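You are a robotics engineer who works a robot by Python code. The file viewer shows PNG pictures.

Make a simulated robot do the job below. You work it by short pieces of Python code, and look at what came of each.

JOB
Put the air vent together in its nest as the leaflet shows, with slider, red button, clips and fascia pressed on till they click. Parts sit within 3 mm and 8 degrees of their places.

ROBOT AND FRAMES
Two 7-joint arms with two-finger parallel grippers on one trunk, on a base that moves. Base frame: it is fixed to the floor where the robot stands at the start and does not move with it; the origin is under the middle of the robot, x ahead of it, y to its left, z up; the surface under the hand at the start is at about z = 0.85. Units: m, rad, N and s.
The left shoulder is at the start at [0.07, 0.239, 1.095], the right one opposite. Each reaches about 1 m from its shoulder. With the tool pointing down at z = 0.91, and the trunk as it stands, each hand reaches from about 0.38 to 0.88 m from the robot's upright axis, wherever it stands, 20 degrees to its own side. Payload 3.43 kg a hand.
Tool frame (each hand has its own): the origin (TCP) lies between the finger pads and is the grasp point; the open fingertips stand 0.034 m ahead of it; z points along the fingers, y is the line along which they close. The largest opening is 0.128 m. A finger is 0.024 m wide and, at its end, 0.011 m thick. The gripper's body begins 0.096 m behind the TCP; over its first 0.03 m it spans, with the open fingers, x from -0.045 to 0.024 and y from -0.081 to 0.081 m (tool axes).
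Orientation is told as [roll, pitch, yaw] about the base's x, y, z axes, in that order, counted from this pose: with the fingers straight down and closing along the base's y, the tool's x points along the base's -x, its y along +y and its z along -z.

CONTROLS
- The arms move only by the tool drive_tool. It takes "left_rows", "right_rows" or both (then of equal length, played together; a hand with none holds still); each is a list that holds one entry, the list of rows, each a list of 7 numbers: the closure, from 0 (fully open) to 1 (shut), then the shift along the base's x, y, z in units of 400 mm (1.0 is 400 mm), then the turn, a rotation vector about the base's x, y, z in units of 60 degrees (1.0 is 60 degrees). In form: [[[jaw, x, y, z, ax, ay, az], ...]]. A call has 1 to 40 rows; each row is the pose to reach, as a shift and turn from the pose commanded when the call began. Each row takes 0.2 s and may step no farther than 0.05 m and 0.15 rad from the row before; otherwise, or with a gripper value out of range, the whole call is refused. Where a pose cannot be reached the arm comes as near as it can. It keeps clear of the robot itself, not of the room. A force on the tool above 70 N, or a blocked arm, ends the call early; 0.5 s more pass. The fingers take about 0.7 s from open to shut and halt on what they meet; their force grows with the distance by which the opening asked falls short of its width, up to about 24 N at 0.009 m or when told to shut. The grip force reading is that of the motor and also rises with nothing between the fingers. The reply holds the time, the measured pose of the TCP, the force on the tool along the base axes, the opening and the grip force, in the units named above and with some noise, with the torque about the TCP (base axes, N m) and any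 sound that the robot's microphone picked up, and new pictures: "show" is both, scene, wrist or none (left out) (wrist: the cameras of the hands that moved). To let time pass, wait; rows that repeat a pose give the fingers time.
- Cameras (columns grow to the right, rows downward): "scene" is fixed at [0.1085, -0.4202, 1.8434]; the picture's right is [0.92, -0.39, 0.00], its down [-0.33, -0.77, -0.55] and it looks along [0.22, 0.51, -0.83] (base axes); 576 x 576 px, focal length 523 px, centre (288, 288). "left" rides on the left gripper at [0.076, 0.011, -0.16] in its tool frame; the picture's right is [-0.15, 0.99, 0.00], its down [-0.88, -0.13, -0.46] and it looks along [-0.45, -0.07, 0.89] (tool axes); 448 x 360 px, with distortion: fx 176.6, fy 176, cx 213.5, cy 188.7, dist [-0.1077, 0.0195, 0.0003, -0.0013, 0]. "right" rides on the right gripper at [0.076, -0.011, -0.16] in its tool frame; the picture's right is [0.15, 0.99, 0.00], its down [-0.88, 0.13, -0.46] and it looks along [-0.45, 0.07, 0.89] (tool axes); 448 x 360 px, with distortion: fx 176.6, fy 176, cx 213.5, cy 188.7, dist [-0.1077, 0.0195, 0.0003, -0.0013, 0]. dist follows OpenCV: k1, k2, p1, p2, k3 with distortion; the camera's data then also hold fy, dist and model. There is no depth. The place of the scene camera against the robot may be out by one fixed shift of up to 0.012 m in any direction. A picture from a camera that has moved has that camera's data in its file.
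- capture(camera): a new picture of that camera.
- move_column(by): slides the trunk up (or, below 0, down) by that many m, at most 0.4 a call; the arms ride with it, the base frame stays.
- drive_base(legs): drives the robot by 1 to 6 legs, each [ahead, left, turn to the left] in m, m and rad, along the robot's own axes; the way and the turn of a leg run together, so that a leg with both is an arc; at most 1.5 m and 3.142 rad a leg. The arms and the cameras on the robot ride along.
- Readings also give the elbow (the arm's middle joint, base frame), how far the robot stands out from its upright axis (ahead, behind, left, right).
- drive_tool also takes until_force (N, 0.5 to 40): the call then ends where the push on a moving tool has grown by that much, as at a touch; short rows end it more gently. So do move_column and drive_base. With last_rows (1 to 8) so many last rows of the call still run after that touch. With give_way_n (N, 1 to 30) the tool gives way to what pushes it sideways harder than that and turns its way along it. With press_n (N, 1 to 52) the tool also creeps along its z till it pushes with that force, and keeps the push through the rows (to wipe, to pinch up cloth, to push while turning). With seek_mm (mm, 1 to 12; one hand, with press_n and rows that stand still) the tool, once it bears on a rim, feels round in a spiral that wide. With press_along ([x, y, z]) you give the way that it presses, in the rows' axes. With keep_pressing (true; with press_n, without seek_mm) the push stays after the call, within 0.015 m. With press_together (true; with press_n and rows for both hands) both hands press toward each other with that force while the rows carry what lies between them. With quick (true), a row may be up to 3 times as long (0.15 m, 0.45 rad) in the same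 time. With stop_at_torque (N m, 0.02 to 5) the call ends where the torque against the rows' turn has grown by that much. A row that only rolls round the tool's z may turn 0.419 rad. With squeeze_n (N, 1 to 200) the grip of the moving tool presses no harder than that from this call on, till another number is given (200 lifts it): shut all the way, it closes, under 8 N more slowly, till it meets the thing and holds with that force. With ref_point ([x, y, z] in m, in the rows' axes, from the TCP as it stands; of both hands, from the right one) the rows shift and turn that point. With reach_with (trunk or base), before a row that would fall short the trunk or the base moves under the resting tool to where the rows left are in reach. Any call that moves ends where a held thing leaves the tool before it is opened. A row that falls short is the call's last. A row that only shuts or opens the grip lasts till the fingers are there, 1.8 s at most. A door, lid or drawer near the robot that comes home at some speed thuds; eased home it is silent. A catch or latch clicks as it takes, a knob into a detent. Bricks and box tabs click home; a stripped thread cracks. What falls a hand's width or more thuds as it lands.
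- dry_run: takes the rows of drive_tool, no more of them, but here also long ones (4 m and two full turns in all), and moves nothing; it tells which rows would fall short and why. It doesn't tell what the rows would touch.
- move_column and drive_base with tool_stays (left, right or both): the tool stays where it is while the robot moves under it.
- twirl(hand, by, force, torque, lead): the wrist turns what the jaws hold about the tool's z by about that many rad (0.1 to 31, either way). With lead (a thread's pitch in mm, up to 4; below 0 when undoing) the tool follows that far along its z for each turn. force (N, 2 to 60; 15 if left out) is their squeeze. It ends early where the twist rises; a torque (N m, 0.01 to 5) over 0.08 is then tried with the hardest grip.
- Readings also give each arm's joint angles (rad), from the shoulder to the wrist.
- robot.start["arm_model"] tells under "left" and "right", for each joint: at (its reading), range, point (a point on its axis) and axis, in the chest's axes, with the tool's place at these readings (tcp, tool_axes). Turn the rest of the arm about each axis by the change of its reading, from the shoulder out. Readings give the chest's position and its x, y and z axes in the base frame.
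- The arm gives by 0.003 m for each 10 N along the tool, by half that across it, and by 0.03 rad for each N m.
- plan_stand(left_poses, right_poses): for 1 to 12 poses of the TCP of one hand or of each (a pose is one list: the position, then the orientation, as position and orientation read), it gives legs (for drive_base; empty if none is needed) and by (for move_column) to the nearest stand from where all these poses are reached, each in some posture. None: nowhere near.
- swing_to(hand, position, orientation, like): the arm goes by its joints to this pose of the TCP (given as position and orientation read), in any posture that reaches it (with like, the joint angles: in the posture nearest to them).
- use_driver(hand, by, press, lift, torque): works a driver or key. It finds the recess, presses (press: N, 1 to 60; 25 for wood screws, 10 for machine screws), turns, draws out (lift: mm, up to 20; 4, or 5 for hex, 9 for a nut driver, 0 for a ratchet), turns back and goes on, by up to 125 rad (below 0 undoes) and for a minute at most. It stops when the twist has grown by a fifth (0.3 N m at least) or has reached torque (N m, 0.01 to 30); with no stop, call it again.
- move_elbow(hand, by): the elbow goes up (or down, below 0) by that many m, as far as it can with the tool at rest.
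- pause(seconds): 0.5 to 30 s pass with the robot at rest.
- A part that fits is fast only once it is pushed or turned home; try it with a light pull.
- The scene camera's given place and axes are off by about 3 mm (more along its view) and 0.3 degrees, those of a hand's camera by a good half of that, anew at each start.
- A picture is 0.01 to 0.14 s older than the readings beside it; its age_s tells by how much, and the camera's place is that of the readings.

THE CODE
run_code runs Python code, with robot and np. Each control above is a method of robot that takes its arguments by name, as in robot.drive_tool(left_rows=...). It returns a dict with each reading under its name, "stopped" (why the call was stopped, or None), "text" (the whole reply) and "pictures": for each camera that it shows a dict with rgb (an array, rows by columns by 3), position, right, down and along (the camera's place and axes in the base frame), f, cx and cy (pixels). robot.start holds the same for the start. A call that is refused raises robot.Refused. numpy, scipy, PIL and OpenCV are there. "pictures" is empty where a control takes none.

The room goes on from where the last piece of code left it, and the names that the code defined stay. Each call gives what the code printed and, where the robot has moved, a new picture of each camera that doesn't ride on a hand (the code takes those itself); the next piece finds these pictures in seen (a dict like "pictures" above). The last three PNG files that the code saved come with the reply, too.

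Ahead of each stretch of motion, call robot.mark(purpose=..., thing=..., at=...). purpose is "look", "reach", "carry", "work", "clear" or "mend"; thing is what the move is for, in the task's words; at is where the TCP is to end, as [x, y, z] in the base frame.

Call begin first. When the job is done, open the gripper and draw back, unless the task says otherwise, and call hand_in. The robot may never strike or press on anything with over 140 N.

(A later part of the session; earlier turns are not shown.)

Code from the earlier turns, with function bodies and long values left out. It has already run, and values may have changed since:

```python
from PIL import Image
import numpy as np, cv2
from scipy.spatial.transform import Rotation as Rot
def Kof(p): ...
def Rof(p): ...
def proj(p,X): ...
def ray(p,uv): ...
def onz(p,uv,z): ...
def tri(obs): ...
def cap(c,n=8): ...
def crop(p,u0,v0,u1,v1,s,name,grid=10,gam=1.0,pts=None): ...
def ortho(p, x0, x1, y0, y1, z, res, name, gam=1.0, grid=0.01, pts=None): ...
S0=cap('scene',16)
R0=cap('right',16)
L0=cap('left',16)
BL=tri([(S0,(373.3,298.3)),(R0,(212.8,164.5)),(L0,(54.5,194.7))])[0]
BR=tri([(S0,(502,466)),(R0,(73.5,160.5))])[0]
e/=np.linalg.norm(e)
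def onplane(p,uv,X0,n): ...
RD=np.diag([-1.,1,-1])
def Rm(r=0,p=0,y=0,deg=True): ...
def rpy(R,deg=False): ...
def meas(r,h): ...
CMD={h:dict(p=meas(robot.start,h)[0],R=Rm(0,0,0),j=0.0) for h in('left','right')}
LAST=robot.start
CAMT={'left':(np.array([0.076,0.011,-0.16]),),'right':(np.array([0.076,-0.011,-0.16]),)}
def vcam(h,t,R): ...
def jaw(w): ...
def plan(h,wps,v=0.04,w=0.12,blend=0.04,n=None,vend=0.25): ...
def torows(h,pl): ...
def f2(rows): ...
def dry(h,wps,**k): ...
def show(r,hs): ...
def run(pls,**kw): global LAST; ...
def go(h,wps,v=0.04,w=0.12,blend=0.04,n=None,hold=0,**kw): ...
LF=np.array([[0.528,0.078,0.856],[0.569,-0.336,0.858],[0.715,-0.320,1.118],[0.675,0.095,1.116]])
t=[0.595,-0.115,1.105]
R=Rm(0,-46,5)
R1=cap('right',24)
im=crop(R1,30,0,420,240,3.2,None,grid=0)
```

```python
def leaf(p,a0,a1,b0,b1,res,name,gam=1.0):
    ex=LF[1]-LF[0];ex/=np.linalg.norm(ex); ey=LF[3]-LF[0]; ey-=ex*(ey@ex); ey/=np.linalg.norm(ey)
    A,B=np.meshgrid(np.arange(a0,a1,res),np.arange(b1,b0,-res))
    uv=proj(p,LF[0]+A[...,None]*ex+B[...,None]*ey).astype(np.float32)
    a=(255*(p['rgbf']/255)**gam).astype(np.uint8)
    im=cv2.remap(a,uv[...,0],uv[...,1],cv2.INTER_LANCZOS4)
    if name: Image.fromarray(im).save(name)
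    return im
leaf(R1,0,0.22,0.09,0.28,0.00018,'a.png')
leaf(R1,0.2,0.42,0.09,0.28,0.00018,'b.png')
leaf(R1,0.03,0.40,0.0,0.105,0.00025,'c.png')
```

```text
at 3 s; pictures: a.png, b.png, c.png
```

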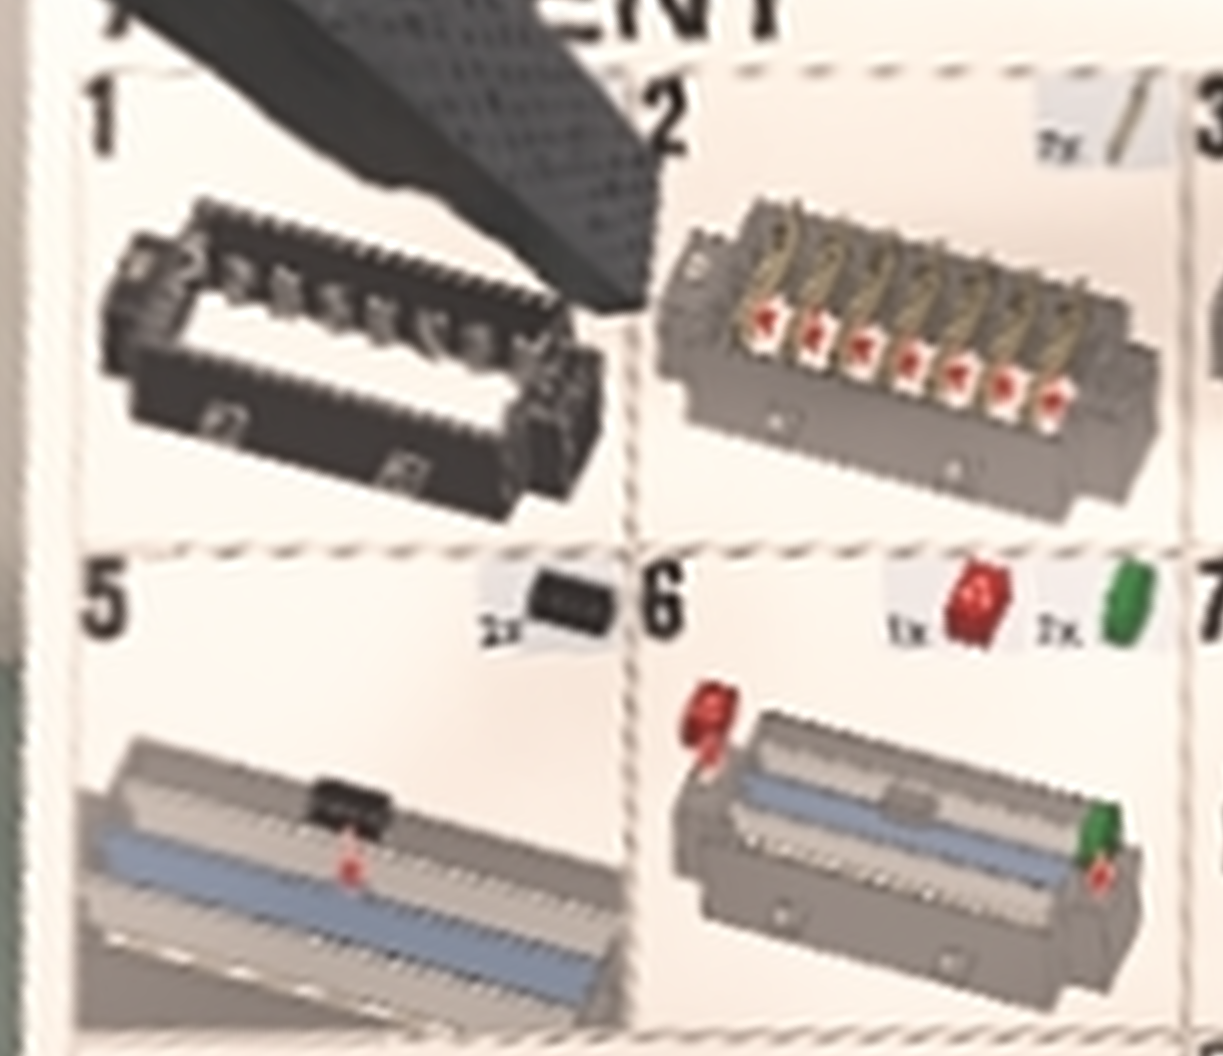

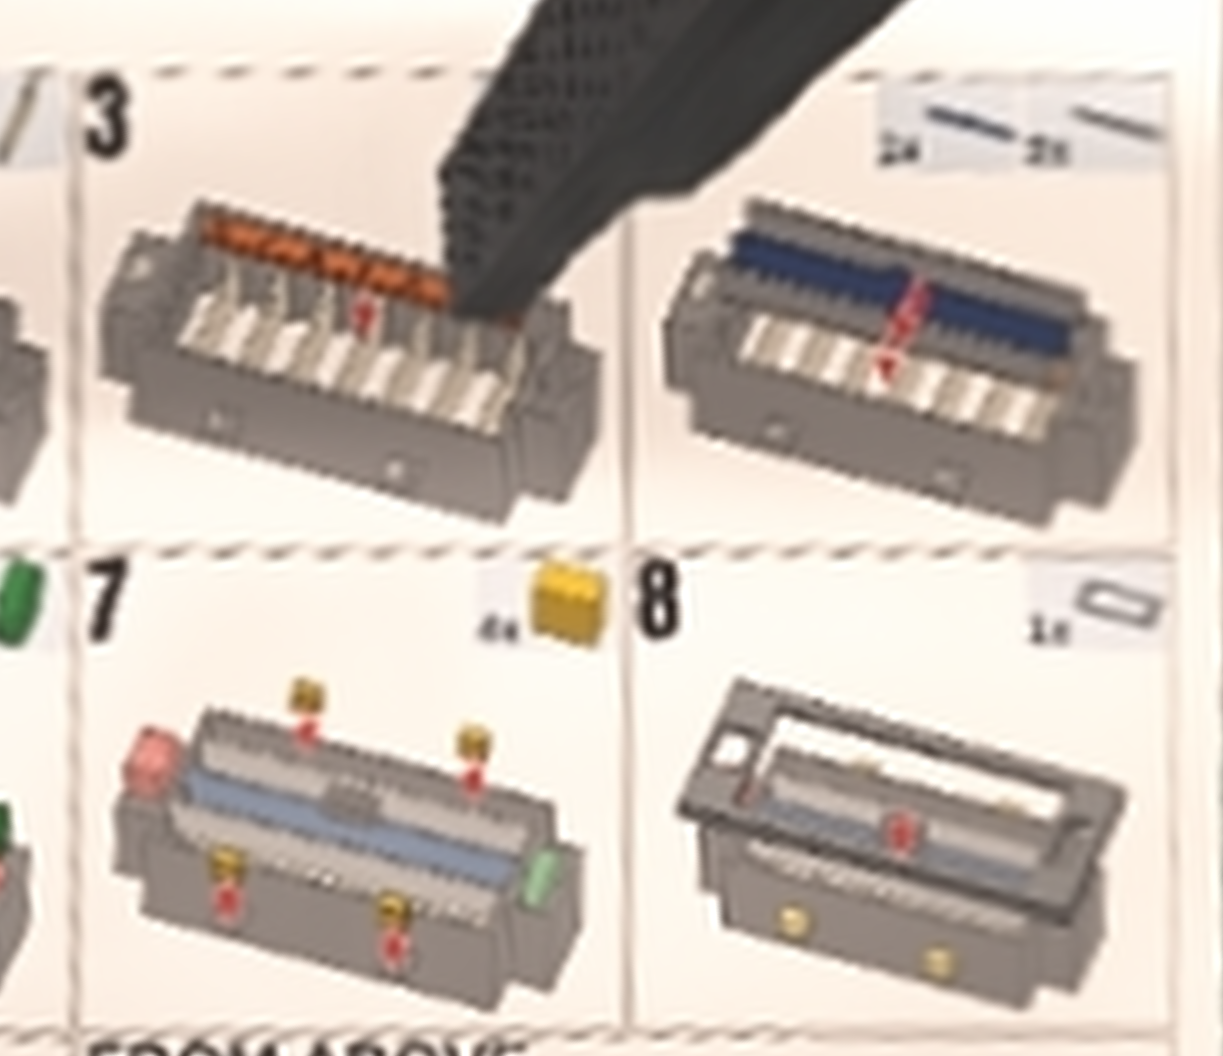

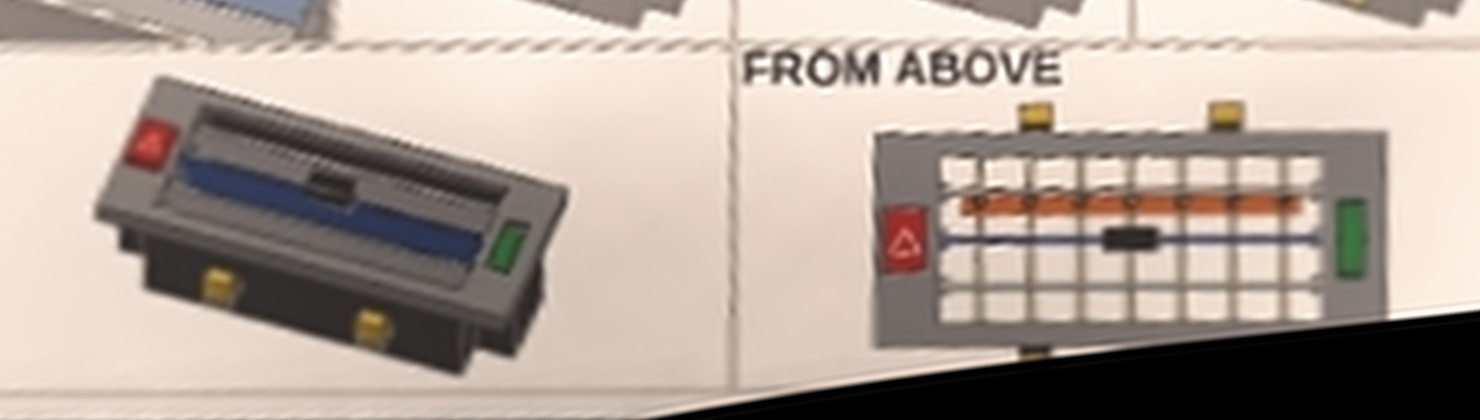

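```python
S1=cap('scene',40)
crop(S1,210,240,340,380,8.5,'a.png',grid=10,gam=0.6)
crop(S1,160,150,300,260,9,'b.png',grid=10,gam=0.9)
crop(S1,305,340,405,445,10,'c.png',grid=10,gam=0.7)
for uv in[(0,575),(0,400),(0,300),(0,200),(50,575),(0,130),(70,167)]: print(uv,onz(S1,uv,0))
```

```text
(0, 575) [-0.6518  0.073  -0.    ]
(0, 400) [-0.5879  0.6655  0.    ]
(0, 300) [-0.5389  1.1204  0.    ]
(0, 200) [-0.4758  1.7053  0.    ]
(50, 575) [-0.5092  0.0122  0.    ]
(0, 130) [-0.4197  2.2251  0.    ]
(70, 167) [-0.1292  1.7996 -0.    ]
at 3 s; pictures: a.png, b.png, c.png
```

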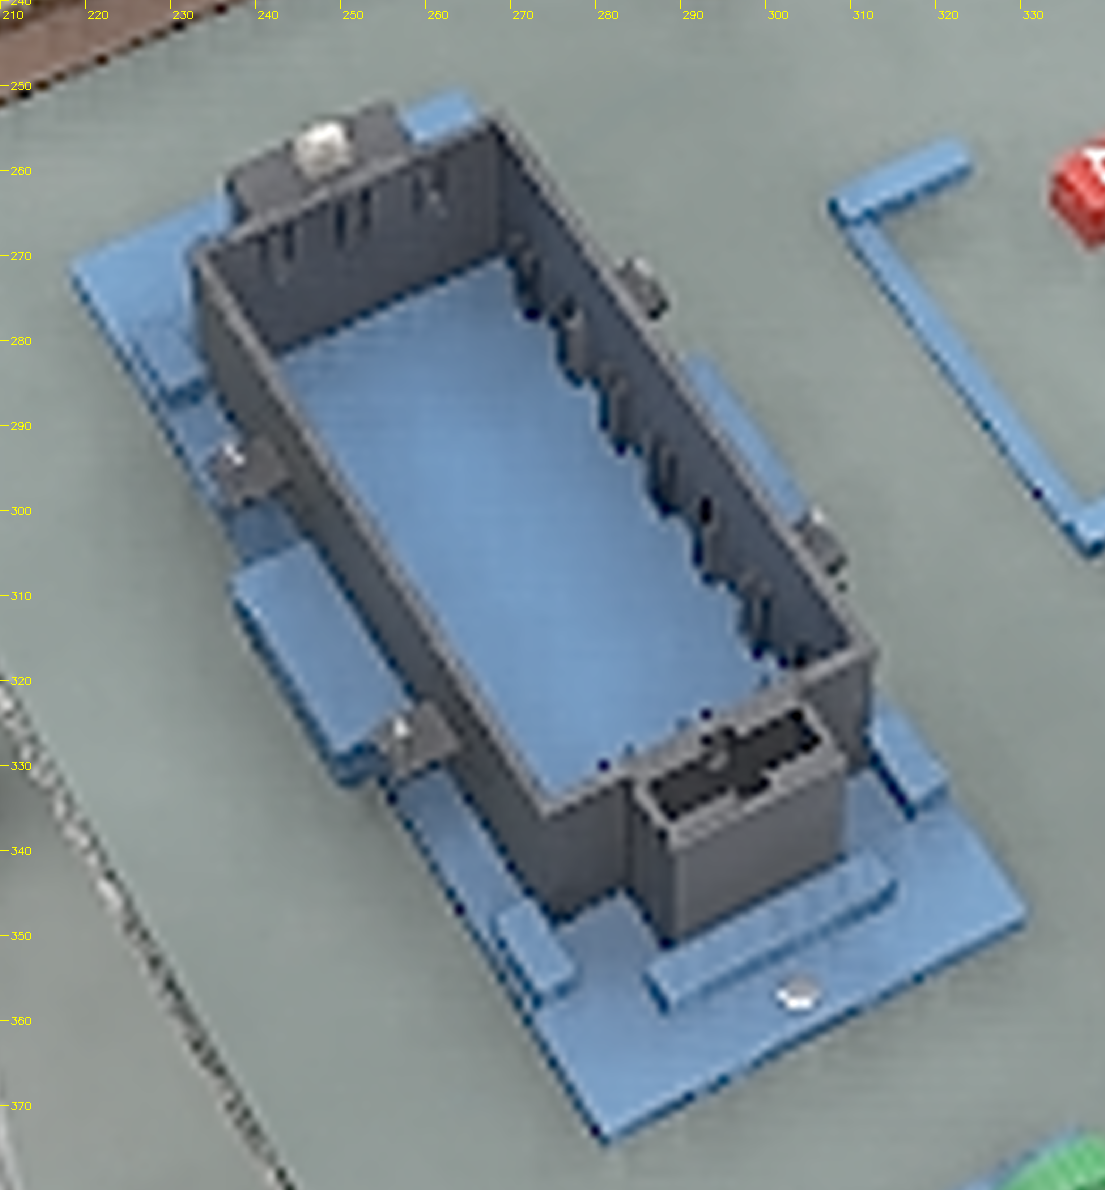

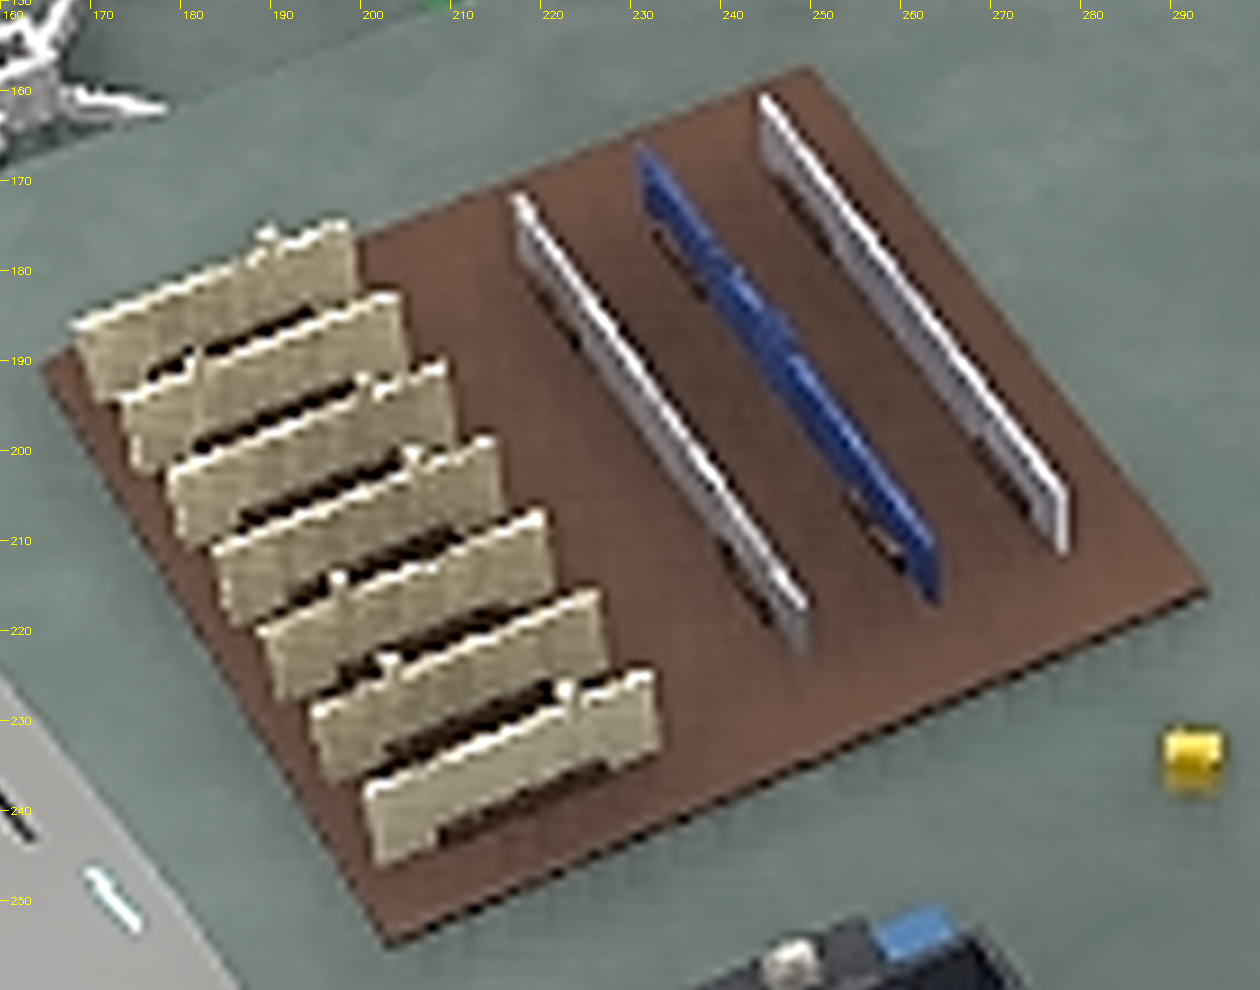

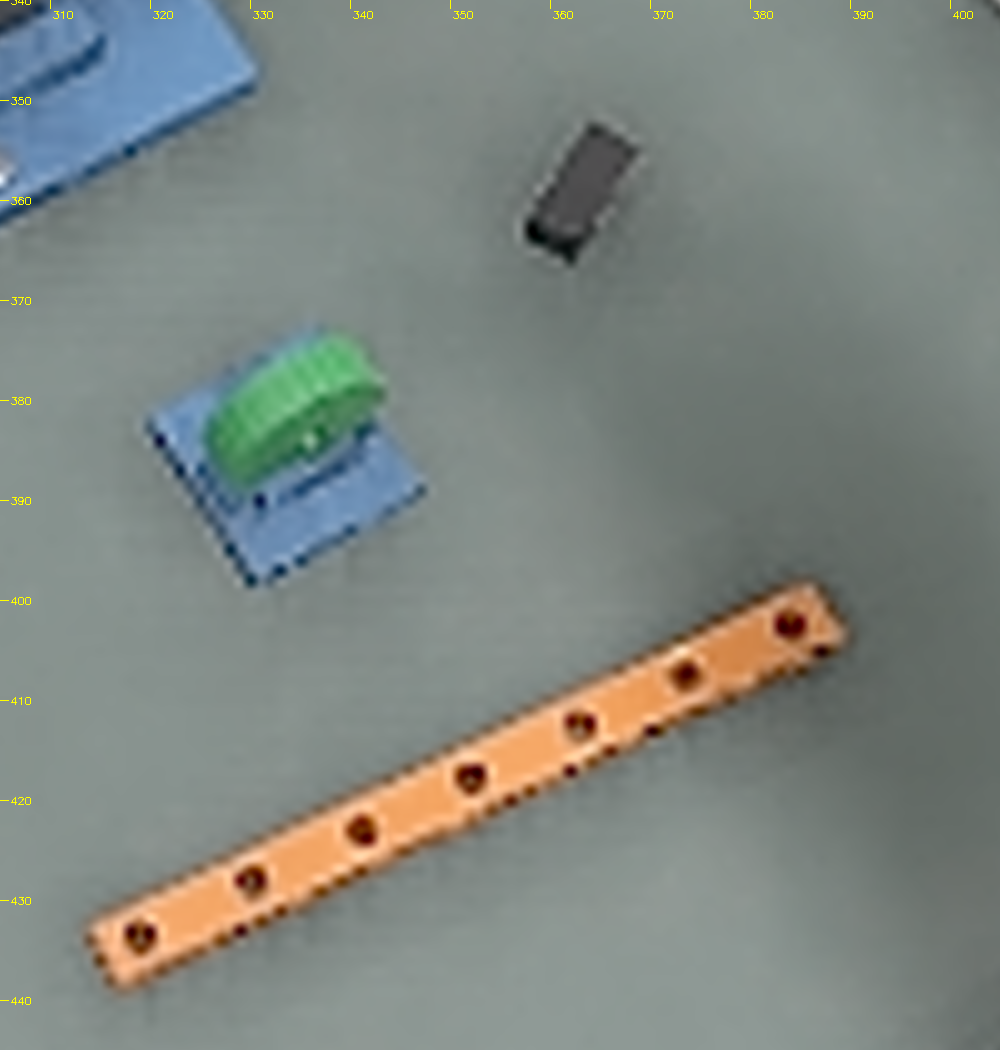

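```python
AM=robot.start['arm_model']
from scipy.optimize import least_squares
def fk(h,q,all=False):
    m=AM[h]; T=np.eye(4); pts=[]
    for i in range(7):
        a=np.array(m['axis'][i]);a=a/np.linalg.norm(a);p=np.array(m['point'][i])
        pts.append(T[:3,:3]@p+T[:3,3])
        R=Rot.from_rotvec(a*(q[i]-m['at'][i])).as_matrix(); Ti=np.eye(4);Ti[:3,:3]=R;Ti[:3,3]=p-R@p; T=T@Ti
    Rt=T[:3,:3]@np.array(m['tool_axes']).T; pt=T[:3,:3]@np.array(m['tcp'])+T[:3,3]
    return (pt,Rt,np.array(pts)) if all else (pt,Rt)
def ik(h,t,R,chest,q0):
    rg=np.array(AM[h]['range'])
    def f(q):
        p,Rt=fk(h,q); return np.r_[(p+chest-t)*10,Rot.from_matrix(Rt@R.T).as_rotvec(),0.01*(q-q0)]
    s=least_squares(f,np.clip(q0,rg[:,0]+.03,rg[:,1]-.03),bounds=(rg[:,0]+.02,rg[:,1]-.02))
    return s.x,np.linalg.norm(s.fun[:6])
print(LAST['right_joint angles'],fk('right',LAST['right_joint angles'])[0]+LAST['chest position'])
for h in AM:
    P_=np.array(AM[h]['point']); print(h,np.linalg.norm(P_[3]-P_[1]),np.linalg.norm(P_[5]-P_[3]))
Lp=[[0.265,0.37,0.905,0,0,0.1],[0.26,0.53,0.905,0,0,0.1],[0.265,0.37,1.0,0,0,0.1],[0.30,0.22,0.905,0,0,0.1],[0.315,0.07,0.905,0,0,0.1],[0.30,0.22,1.0,0,0,0.1],[0.43,0.45,0.905,0,0,1.57],[0.28,0.14,0.93,0,0,1.67],[0.67,0.15,0.89,0,0,0],[0.25,0.18,0.91,0,0,0]]
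Rp=[[0.36,-0.155,0.89,0,0,0],[0.32,0.145,0.91,0,0,1.67],[0.40,-0.3,0.89,0,0,0],[0.31,0.03,0.92,0,0,0.1],[0.26,0.09,0.92,0,0,0.1]]
print(robot.plan_stand(left_poses=Lp,right_poses=Rp)['text'])
print(robot.plan_stand(left_poses=Lp,right_poses=Rp+[[0.774,-0.071,0.89,0,0,1.57]])['text'])
```

```text
[1.969, 0.634, -1.485, 2.217, -1.925, 1.578, -1.646] [ 0.5902 -0.1167  1.1097]
left 0.4296845470807625 0.33815489054573794
right 0.42964685498674376 0.33814579695746627
legs: []
by: -0.2
legs: [[0.0, 0.0, 0.262]]
by: -0.2
at 3 s; pictures: scene
```

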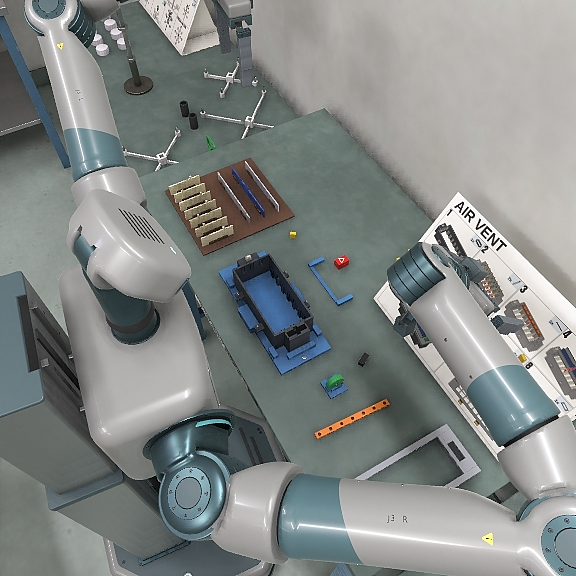

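```python
print('stand',onz(S1,(138,85),0.86),onz(L0,(410,45),0.86))
for base in[(-0.14,0.0,1.094),(-0.16,0.03,1.094)]:
    print('BASE',base)
    for h,L in(('left',[((0.265,0.37,0.905),5),((0.26,0.53,0.905),5),((0.26,0.45,0.905),185),((0.26,0.45,0.905),-175),((0.30,0.22,0.905),5),((0.315,0.07,0.905),5),((0.30,0.22,1.0),5),((0.43,0.45,0.905),95),((0.43,0.45,0.905),-85),((0.3,0.14,0.93),95),((0.3,0.14,0.93),-85),((0.5,0.19,0.89),5)]),
               ('right',[((0.36,-0.155,0.89),0),((0.32,0.145,0.91),95),((0.32,0.145,0.91),-85),((0.39,0.14,0.97),5),((0.4,-0.3,0.89),0)])):
        q0=np.array(LAST[h+'_joint angles'])
        for t,yw in L:
            q,e=ik(h,np.array(t),Rm(0,0,0),np.array(base),q0); q[6]+= (np.radians(yw) if h=='left' else -np.radians(yw))
            print(h,t,yw,q.round(2),round(e,3),'elbow',(fk(h,q,1)[2][3]+base).round(2))
```

```text
stand [0.2354 1.0399 0.86  ] [0.2772 1.0911 0.86  ]
BASE (-0.14, 0.0, 1.094)
left (0.265, 0.37, 0.905) 5 [-0.47  2.13  0.32  2.35  1.81 -1.08  1.02] 0.0 elbow [0.06 0.59 1.29]
left (0.26, 0.53, 0.905) 5 [ 0.08  1.82 -0.16  2.09  1.75 -1.39  0.56] 0.0 elbow [-0.05  0.65  1.2 ]
left (0.26, 0.45, 0.905) 185 [-0.25  1.91  0.16  2.25  1.77 -1.29  3.95] 0.0 elbow [-0.01  0.64  1.23]
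left (0.26, 0.45, 0.905) -175 [-0.25  1.91  0.16  2.25  1.77 -1.29 -2.34] 0.0 elbow [-0.01  0.64  1.23]
left (0.3, 0.22, 0.905) 5 [-0.73  2.55  0.61  2.31  1.9  -0.87  1.34] 0.0 elbow [0.19 0.46 1.35]
left (0.315, 0.07, 0.905) 5 [-1.13  2.55  1.17  2.25  1.75 -1.01  1.65] 0.252 elbow [0.27 0.45 1.24]
left (0.3, 0.22, 1.0) 5 [-0.52  2.55  0.63  2.24  2.2  -1.    1.13] 0.0 elbow [0.13 0.46 1.4 ]
left (0.43, 0.45, 0.905) 95 [-0.73  2.3   0.37  1.74  2.08 -1.05  2.09] 0.0 elbow [0.15 0.55 1.29]
left (0.43, 0.45, 0.905) -85 [-0.73  2.3   0.37  1.74  2.08 -1.05 -1.06] 0.0 elbow [0.15 0.55 1.29]
left (0.3, 0.14, 0.93) 95 [-1.01  2.55  1.1   2.27  1.87 -1.19  3.16] 0.0 elbow [0.25 0.45 1.28]
left (0.3, 0.14, 0.93) -85 [-1.01  2.55  1.1   2.27  1.87 -1.19  0.02] 0.0 elbow [0.25 0.45 1.28]
left (0.5, 0.19, 0.89) 5 [-1.13  2.55  0.97  1.72  1.89 -1.09  1.04] 0.127 elbow [0.27 0.45 1.24]
right (0.36, -0.155, 0.89) 0 [ 1.66  0.67 -1.6   2.1  -1.49  1.56 -1.71] 0.0 elbow [ 0.28 -0.48  1.13]
right (0.32, 0.145, 0.91) 95 [ 1.65 -0.04 -1.52  1.72 -1.48  1.6  -3.04] 0.0 elbow [ 0.35 -0.19  1.13]
right (0.32, 0.145, 0.91) -85 [ 1.65 -0.04 -1.52  1.72 -1.48  1.6   0.1 ] 0.0 elbow [ 0.35 -0.19  1.13]
right (0.39, 0.14, 0.97) 5 [ 1.71 -0.04 -1.45  1.49 -1.44  1.7  -1.69] 0.0 elbow [ 0.35 -0.19  1.16]
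right (0.4, -0.3, 0.89) 0 [ 1.66  0.95 -1.61  1.99 -1.51  1.59 -2.11] 0.0 elbow [ 0.2  -0.57  1.12]
BASE (-0.16, 0.03, 1.094)
left (0.265, 0.37, 0.905) 5 [-0.56  2.25  0.38  2.32  1.85 -0.99  1.07] 0.0 elbow [0.08 0.59 1.32]
left (0.26, 0.53, 0.905) 5 [-0.21  1.86  0.11  2.1   1.77 -1.34  0.64] 0.0 elbow [-0.04  0.68  1.21]
left (0.26, 0.45, 0.905) 185 [-0.41  2.04  0.25  2.24  1.81 -1.16  4.  ] 0.0 elbow [0.01 0.64 1.27]
left (0.26, 0.45, 0.905) -175 [-0.41  2.04  0.25  2.24  1.81 -1.16 -2.28] 0.0 elbow [0.01 0.64 1.27]
left (0.3, 0.22, 0.905) 5 [-0.85  2.55  0.78  2.25  1.88 -0.98  1.4 ] 0.0 elbow [0.2  0.49 1.32]
left (0.315, 0.07, 0.905) 5 [-1.13  2.55  1.14  2.22  1.73 -0.88  1.62] 0.394 elbow [0.25 0.48 1.24]
left (0.3, 0.22, 1.0) 5 [-0.65  2.55  0.8   2.18  2.15 -1.09  1.23] 0.0 elbow [0.15 0.49 1.38]
left (0.43, 0.45, 0.905) 95 [-0.78  2.37  0.4   1.71  2.12 -1.03  2.11] 0.0 elbow [0.15 0.55 1.3 ]
left (0.43, 0.45, 0.905) -85 [-0.78  2.37  0.4   1.71  2.12 -1.03 -1.03] 0.0 elbow [0.15 0.55 1.3 ]
left (0.3, 0.14, 0.93) 95 [-1.13  2.55  1.25  2.2   1.83 -1.25  3.17] 0.066 elbow [0.25 0.48 1.25]
left (0.3, 0.14, 0.93) -85 [-1.13  2.55  1.25  2.2   1.83 -1.25  0.03] 0.066 elbow [0.25 0.48 1.25]
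left (0.5, 0.19, 0.89) 5 [-1.13  2.55  0.97  1.73  1.87 -0.95  1.06] 0.275 elbow [0.25 0.48 1.24]
right (0.36, -0.155, 0.89) 0 [ 1.66  0.73 -1.6   2.06 -1.5   1.57 -1.82] 0.0 elbow [ 0.25 -0.47  1.12]
right (0.32, 0.145, 0.91) 95 [ 1.65  0.03 -1.53  1.74 -1.48  1.61 -3.09] 0.0 elbow [ 0.33 -0.19  1.13]
right (0.32, 0.145, 0.91) -85 [ 1.65  0.03 -1.53  1.74 -1.48  1.61  0.05] 0.0 elbow [ 0.33 -0.19  1.13]
right (0.39, 0.14, 0.97) 5 [ 1.71  0.02 -1.45  1.5  -1.44  1.7  -1.74] 0.0 elbow [ 0.33 -0.19  1.16]
right (0.4, -0.3, 0.89) 0 [ 1.66  0.98 -1.6   1.91 -1.51  1.6  -2.22] 0.0 elbow [ 0.17 -0.55  1.12]
at 3 s; pictures: none, as the robot has not moved
```

```python
robot.mark(purpose='reach',thing='air vent housing in its nest',at=[0.455,-0.115,1.105])
r=robot.drive_base(legs=[[-0.14,0,0]]); LAST=r; print(r['text'])
def resync(h,r=None):
    r=r or LAST; p,R=meas(r,h); CMD[h]['p']=p; CMD[h]['R']=R
resync('left');resync('right')
R2=cap('right',16);L2=cap('left',16);S2=cap('scene',16)
print(S2['position'])
for n,p in(('a',R2),('b',L2)): crop(p,0,0,448,260,2.5,n+'.png',grid=50)
```

```text
clock: 5.1
left_position: [0.2859, 0.6144, 1.1556]
left_orientation: [-0.002, 0.001, -0.001]
left_wrist_force: [-0.1, 0.3, -0.5]
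left_moment: [0.01, 0.04, 0.01]
left_width: 0.128
left_grip_force: 0.0
left_joint angles: [0.051, 2.082, 0.169, 1.566, 2.093, -1.772, 0.08]
left_elbow: [-0.0447, 0.6114, 1.3108]
right_position: [0.4567, -0.1137, 1.1071]
right_orientation: [-0.004, -0.8, 0.088]
right_wrist_force: [-0.9, -0.1, 0.8]
right_moment: [0.01, -0.02, -0.03]
right_width: 0.1281
right_grip_force: 0.0
right_joint angles: [1.969, 0.634, -1.487, 2.215, -1.925, 1.576, -1.646]
right_elbow: [0.2678, -0.4658, 1.2395]
trunk travel left (down, up): [-0.575, 0.365]
robot x, y, heading: [-0.1376, -0.0016, -0.001]
stands out: [0.633, 0.299, 0.698, 0.535]
chest position: [-0.1339, 0.0014, 1.0949]
chest axes: [[1.0, 0.0001, -0.0034], [-0.0001, 1.0, -0.0013], [0.0034, 0.0013, 1.0]]
[ 0.1085 -0.4202  1.8434]
at 5 s; pictures: scene, a.png, b.png
```

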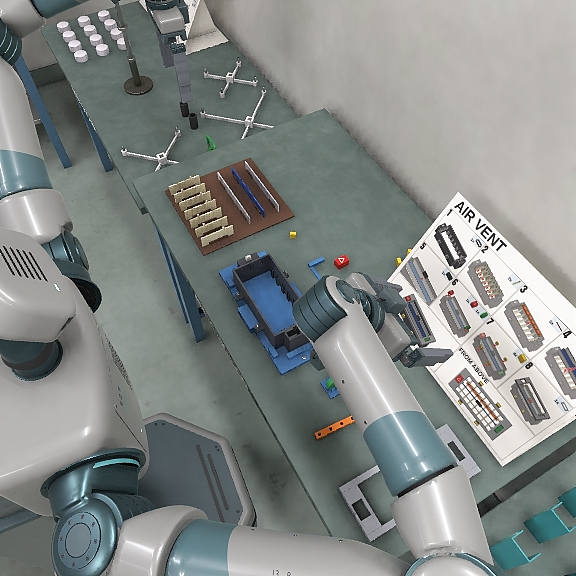

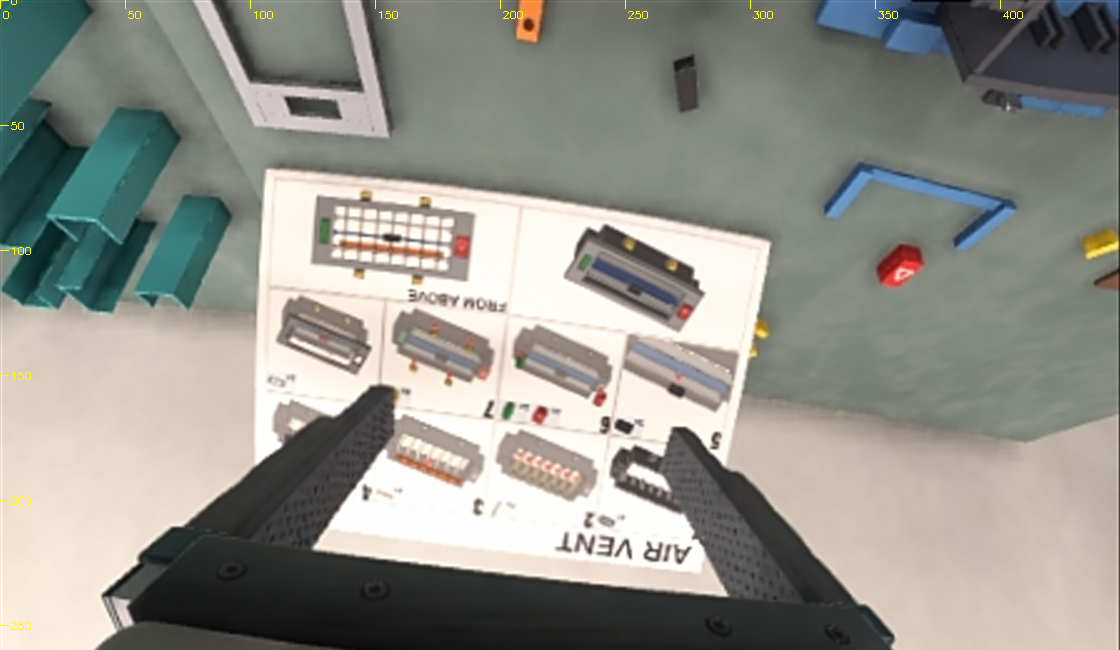

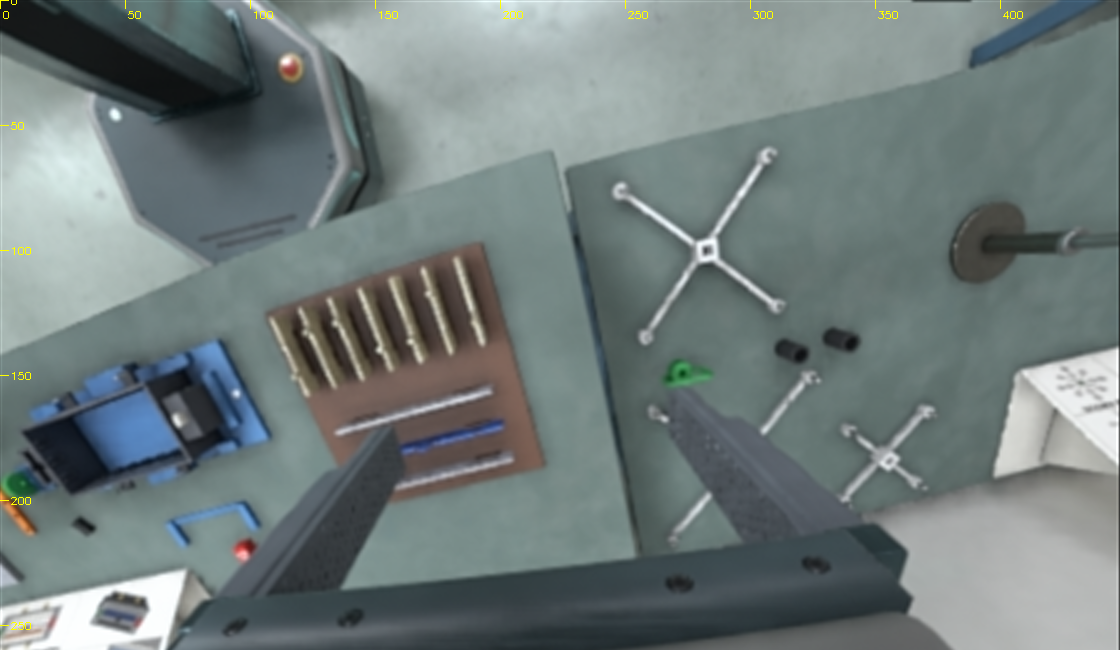

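```python
for a,b in[((274.2,335.3),(213.4,57.5)),((312.5,316.3),(212.8,103.5)),((268,253.8),(295.6,107.5)),((232.3,268.8),(301.8,63.8))]:
    print(tri([(S1,a),(R0,b)]))
t=[0.395,0.155,0.965];R=Rm(0,0,6)
dry('right',[([0.42,-0.02,1.04],Rm(0,-20,6),0),(t,R,0)])
robot.mark(purpose='look',thing='housing slots',at=t)
r=go('right',[([0.42,-0.02,1.04],Rm(0,-20,6),0),(t,R,0)],blend=0.1)
R3=cap('right',40)
crop(R3,100,10,340,170,5.5,'a.png',grid=10,gam=0.6)
crop(R3,0,0,448,260,2.5,'b.png',grid=50)
```

```text
(array([0.2787, 0.0424, 0.9319]), [array([1.2, 0.3]), array([ 0.9, -1.1])])
(array([0.365 , 0.0526, 0.9332]), [array([0.6, 0. ]), array([ 0.3, -0.5])])
(array([0.342 , 0.2323, 0.9333]), [array([1.2, 0.7]), array([ 1.3, -0.7])])
(array([0.2572, 0.2215, 0.9344]), [array([1.9, 1.5]), array([ 2.6, -1.2])])
11 rows: every row is in reach
right p [0.3946 0.1524 0.9631] rpy [0.1 0.1 5.9] err mm [-0.4 -2.6 -1.9] F [-0.6, -0.1, -0.5] M [0.02, 0.02, 0.02] w 0.1281 g 0.1 elb [0.3497, -0.1853, 1.1711]
   None ['clock: 7.8', "right joints allow a turn about the tool's z of: [5.061, -1.222]"]
at 8 s; pictures: scene, a.png, b.png
```

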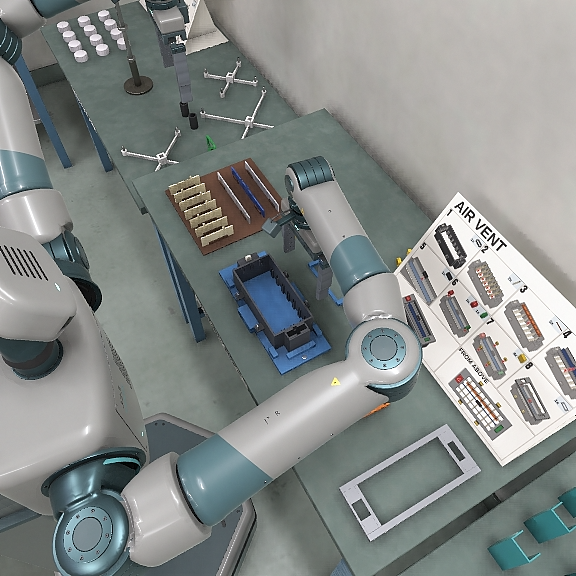

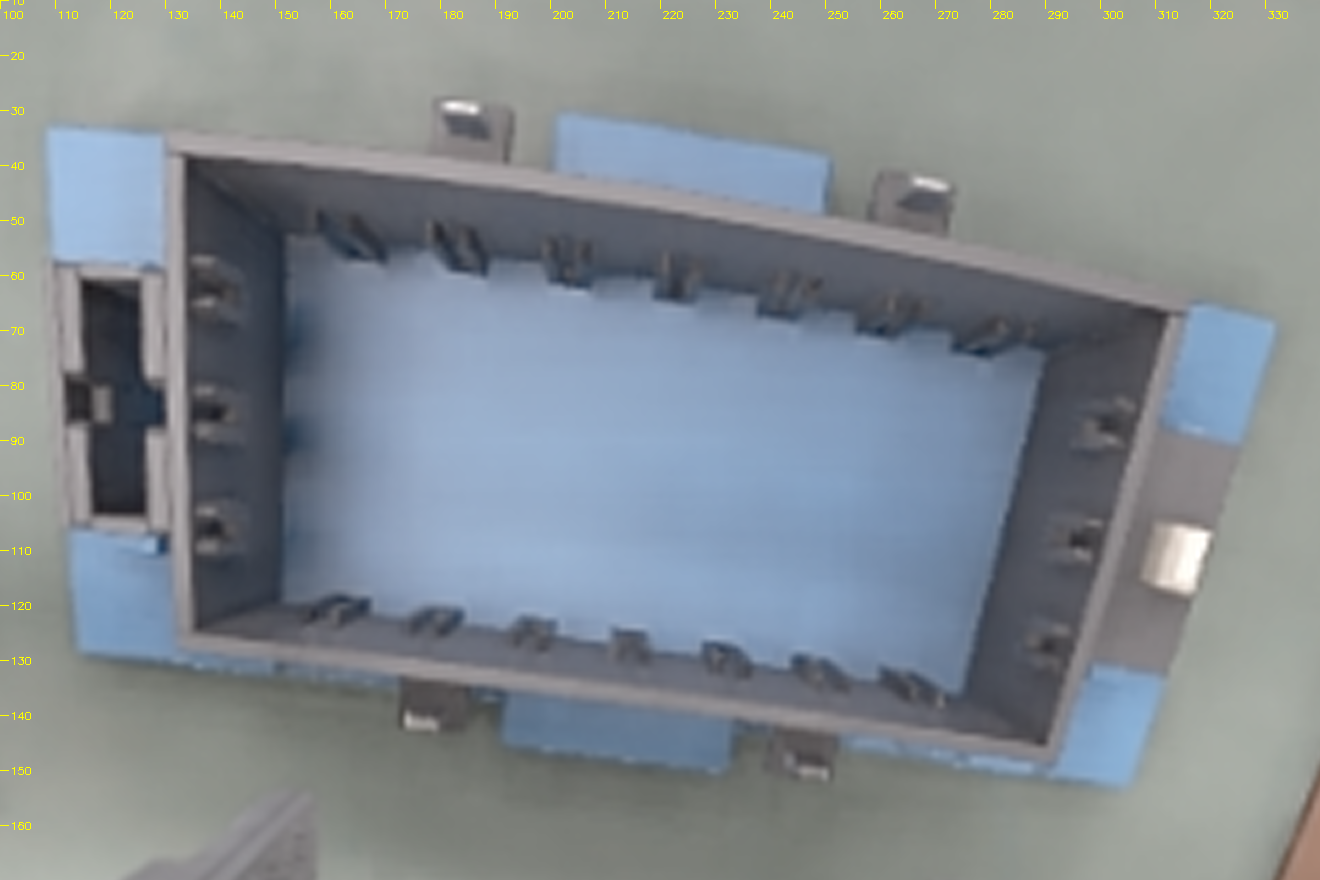

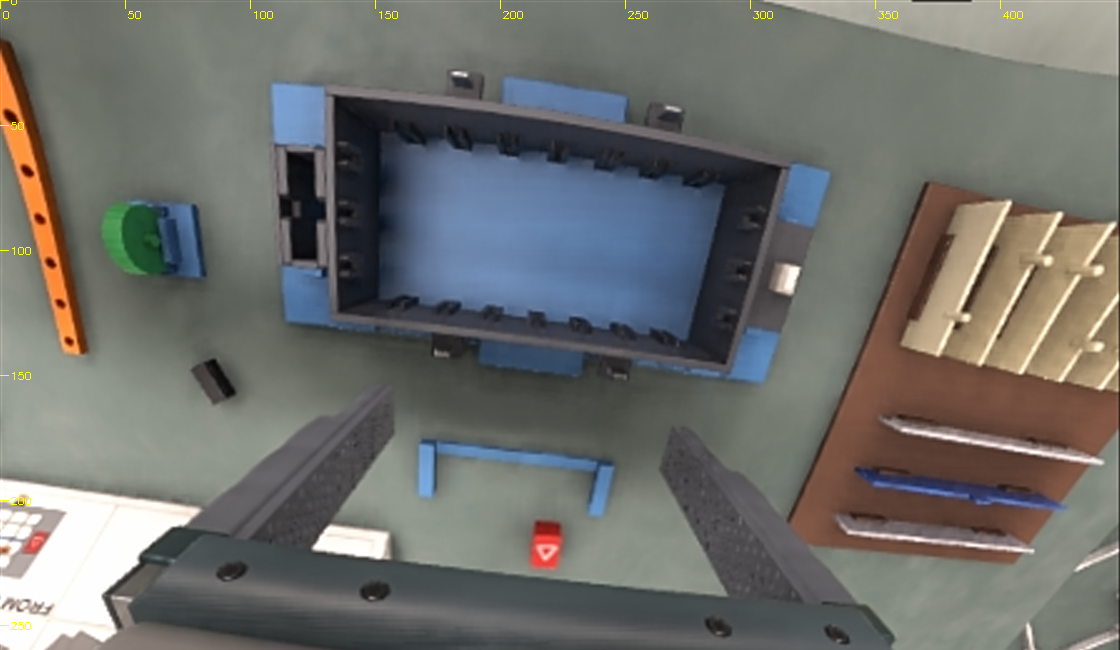

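```python
r=robot.capture(camera='right'); print(r.keys()); print(r['text'])
ps=[robot.capture(camera='right')['pictures']['right'] for i in range(20)]
print(np.std([p['position'] for p in ps],0),np.std([p['along'] for p in ps],0),np.mean([p['position'] for p in ps],0),R3['position'])
print(LAST['pictures'].keys())
t,R=meas(LAST,'right')
pts=[t+R@np.array([sx*0.012,sy*y,0.034]) for sx in(-1,1) for sy in(-1,1) for y in(0.064,0.075)]
crop(R3,110,140,170,220,12,'a.png',grid=10,gam=0.7,pts=pts)
crop(R3,255,155,315,235,12,'b.png',grid=10,gam=0.7,pts=pts)
crop(R3,330,65,448,235,7,'c.png',grid=10)
```

```text
dict_keys(['stopped', 'text', 'taken', 'pictures'])
taken
[0. 0. 0.] [0. 0. 0.] [0.3209 0.1335 1.1224] [0.3209 0.1335 1.1224]
dict_keys([])
at 8 s; pictures: a.png, b.png, c.png
```

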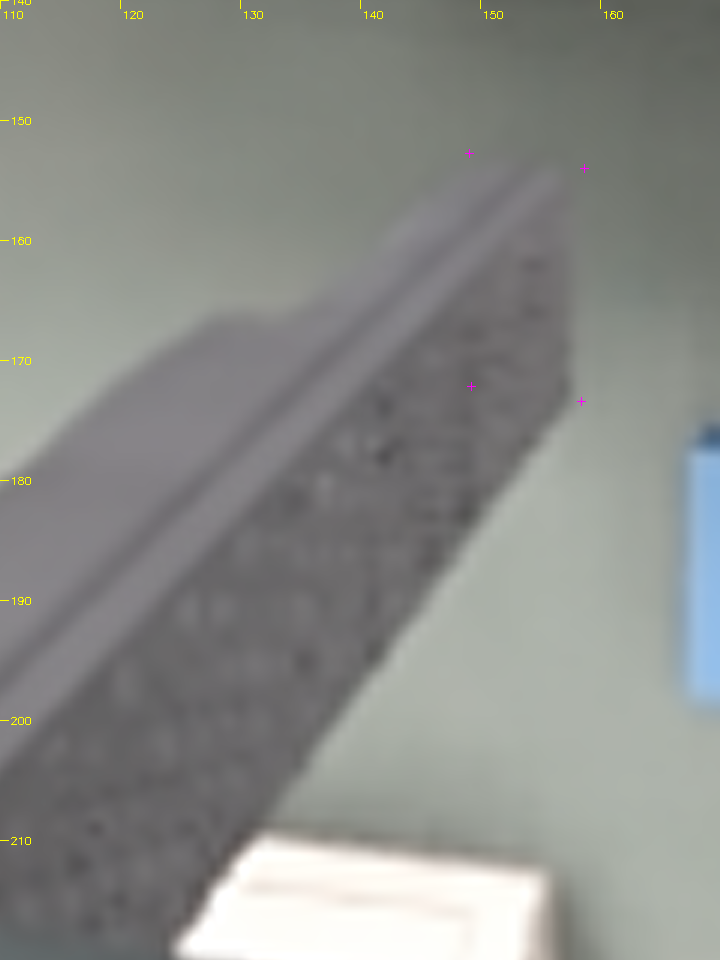

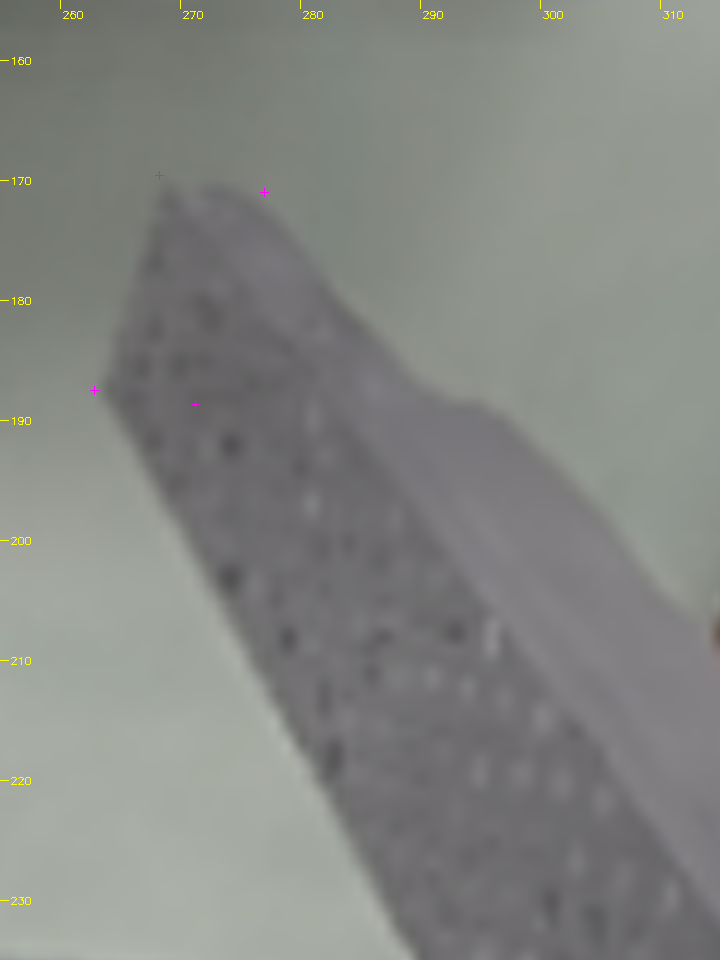

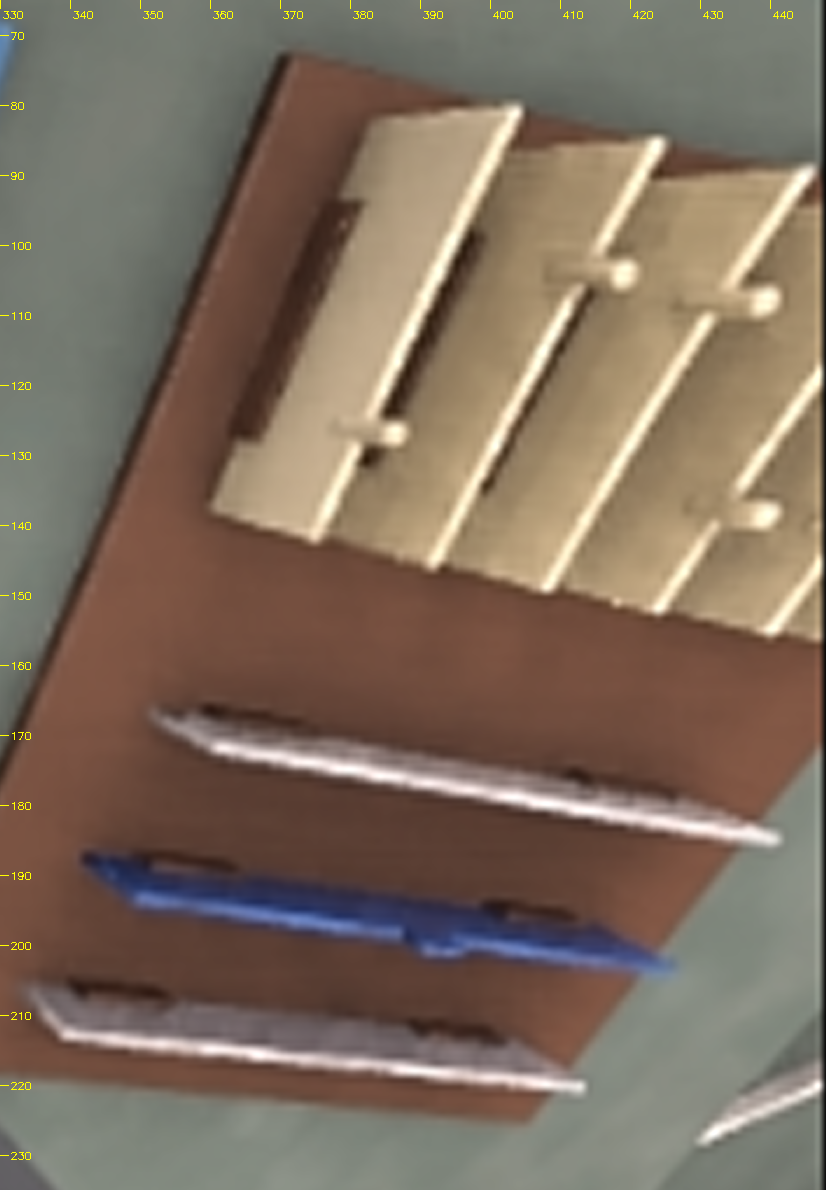

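```python
import os; print(os.cpu_count())
def toolpose(h,p):
    c,A=CAMT[h]; R=Rof(p).T@A; return p['position']-R@c,R
print(toolpose('right',R3)[0],rpy(toolpose('right',R3)[1],True),CMD['right']['p'])
ortho(R3,0.215,0.40,-0.01,0.29,0.928,0.00022,'a.png',gam=0.55)
ortho(R0,0.215,0.40,-0.01,0.29,0.928,0.00022,'b.png',gam=0.55)
ortho(S1,0.215,0.40,-0.01,0.29,0.928,0.00022,'c.png',gam=0.55)
```

```text
2
[0.3949 0.1526 0.9635] [-0.007   0.0039  6.1227] [0.395 0.155 0.965]
at 8 s; pictures: a.png, b.png, c.png
```

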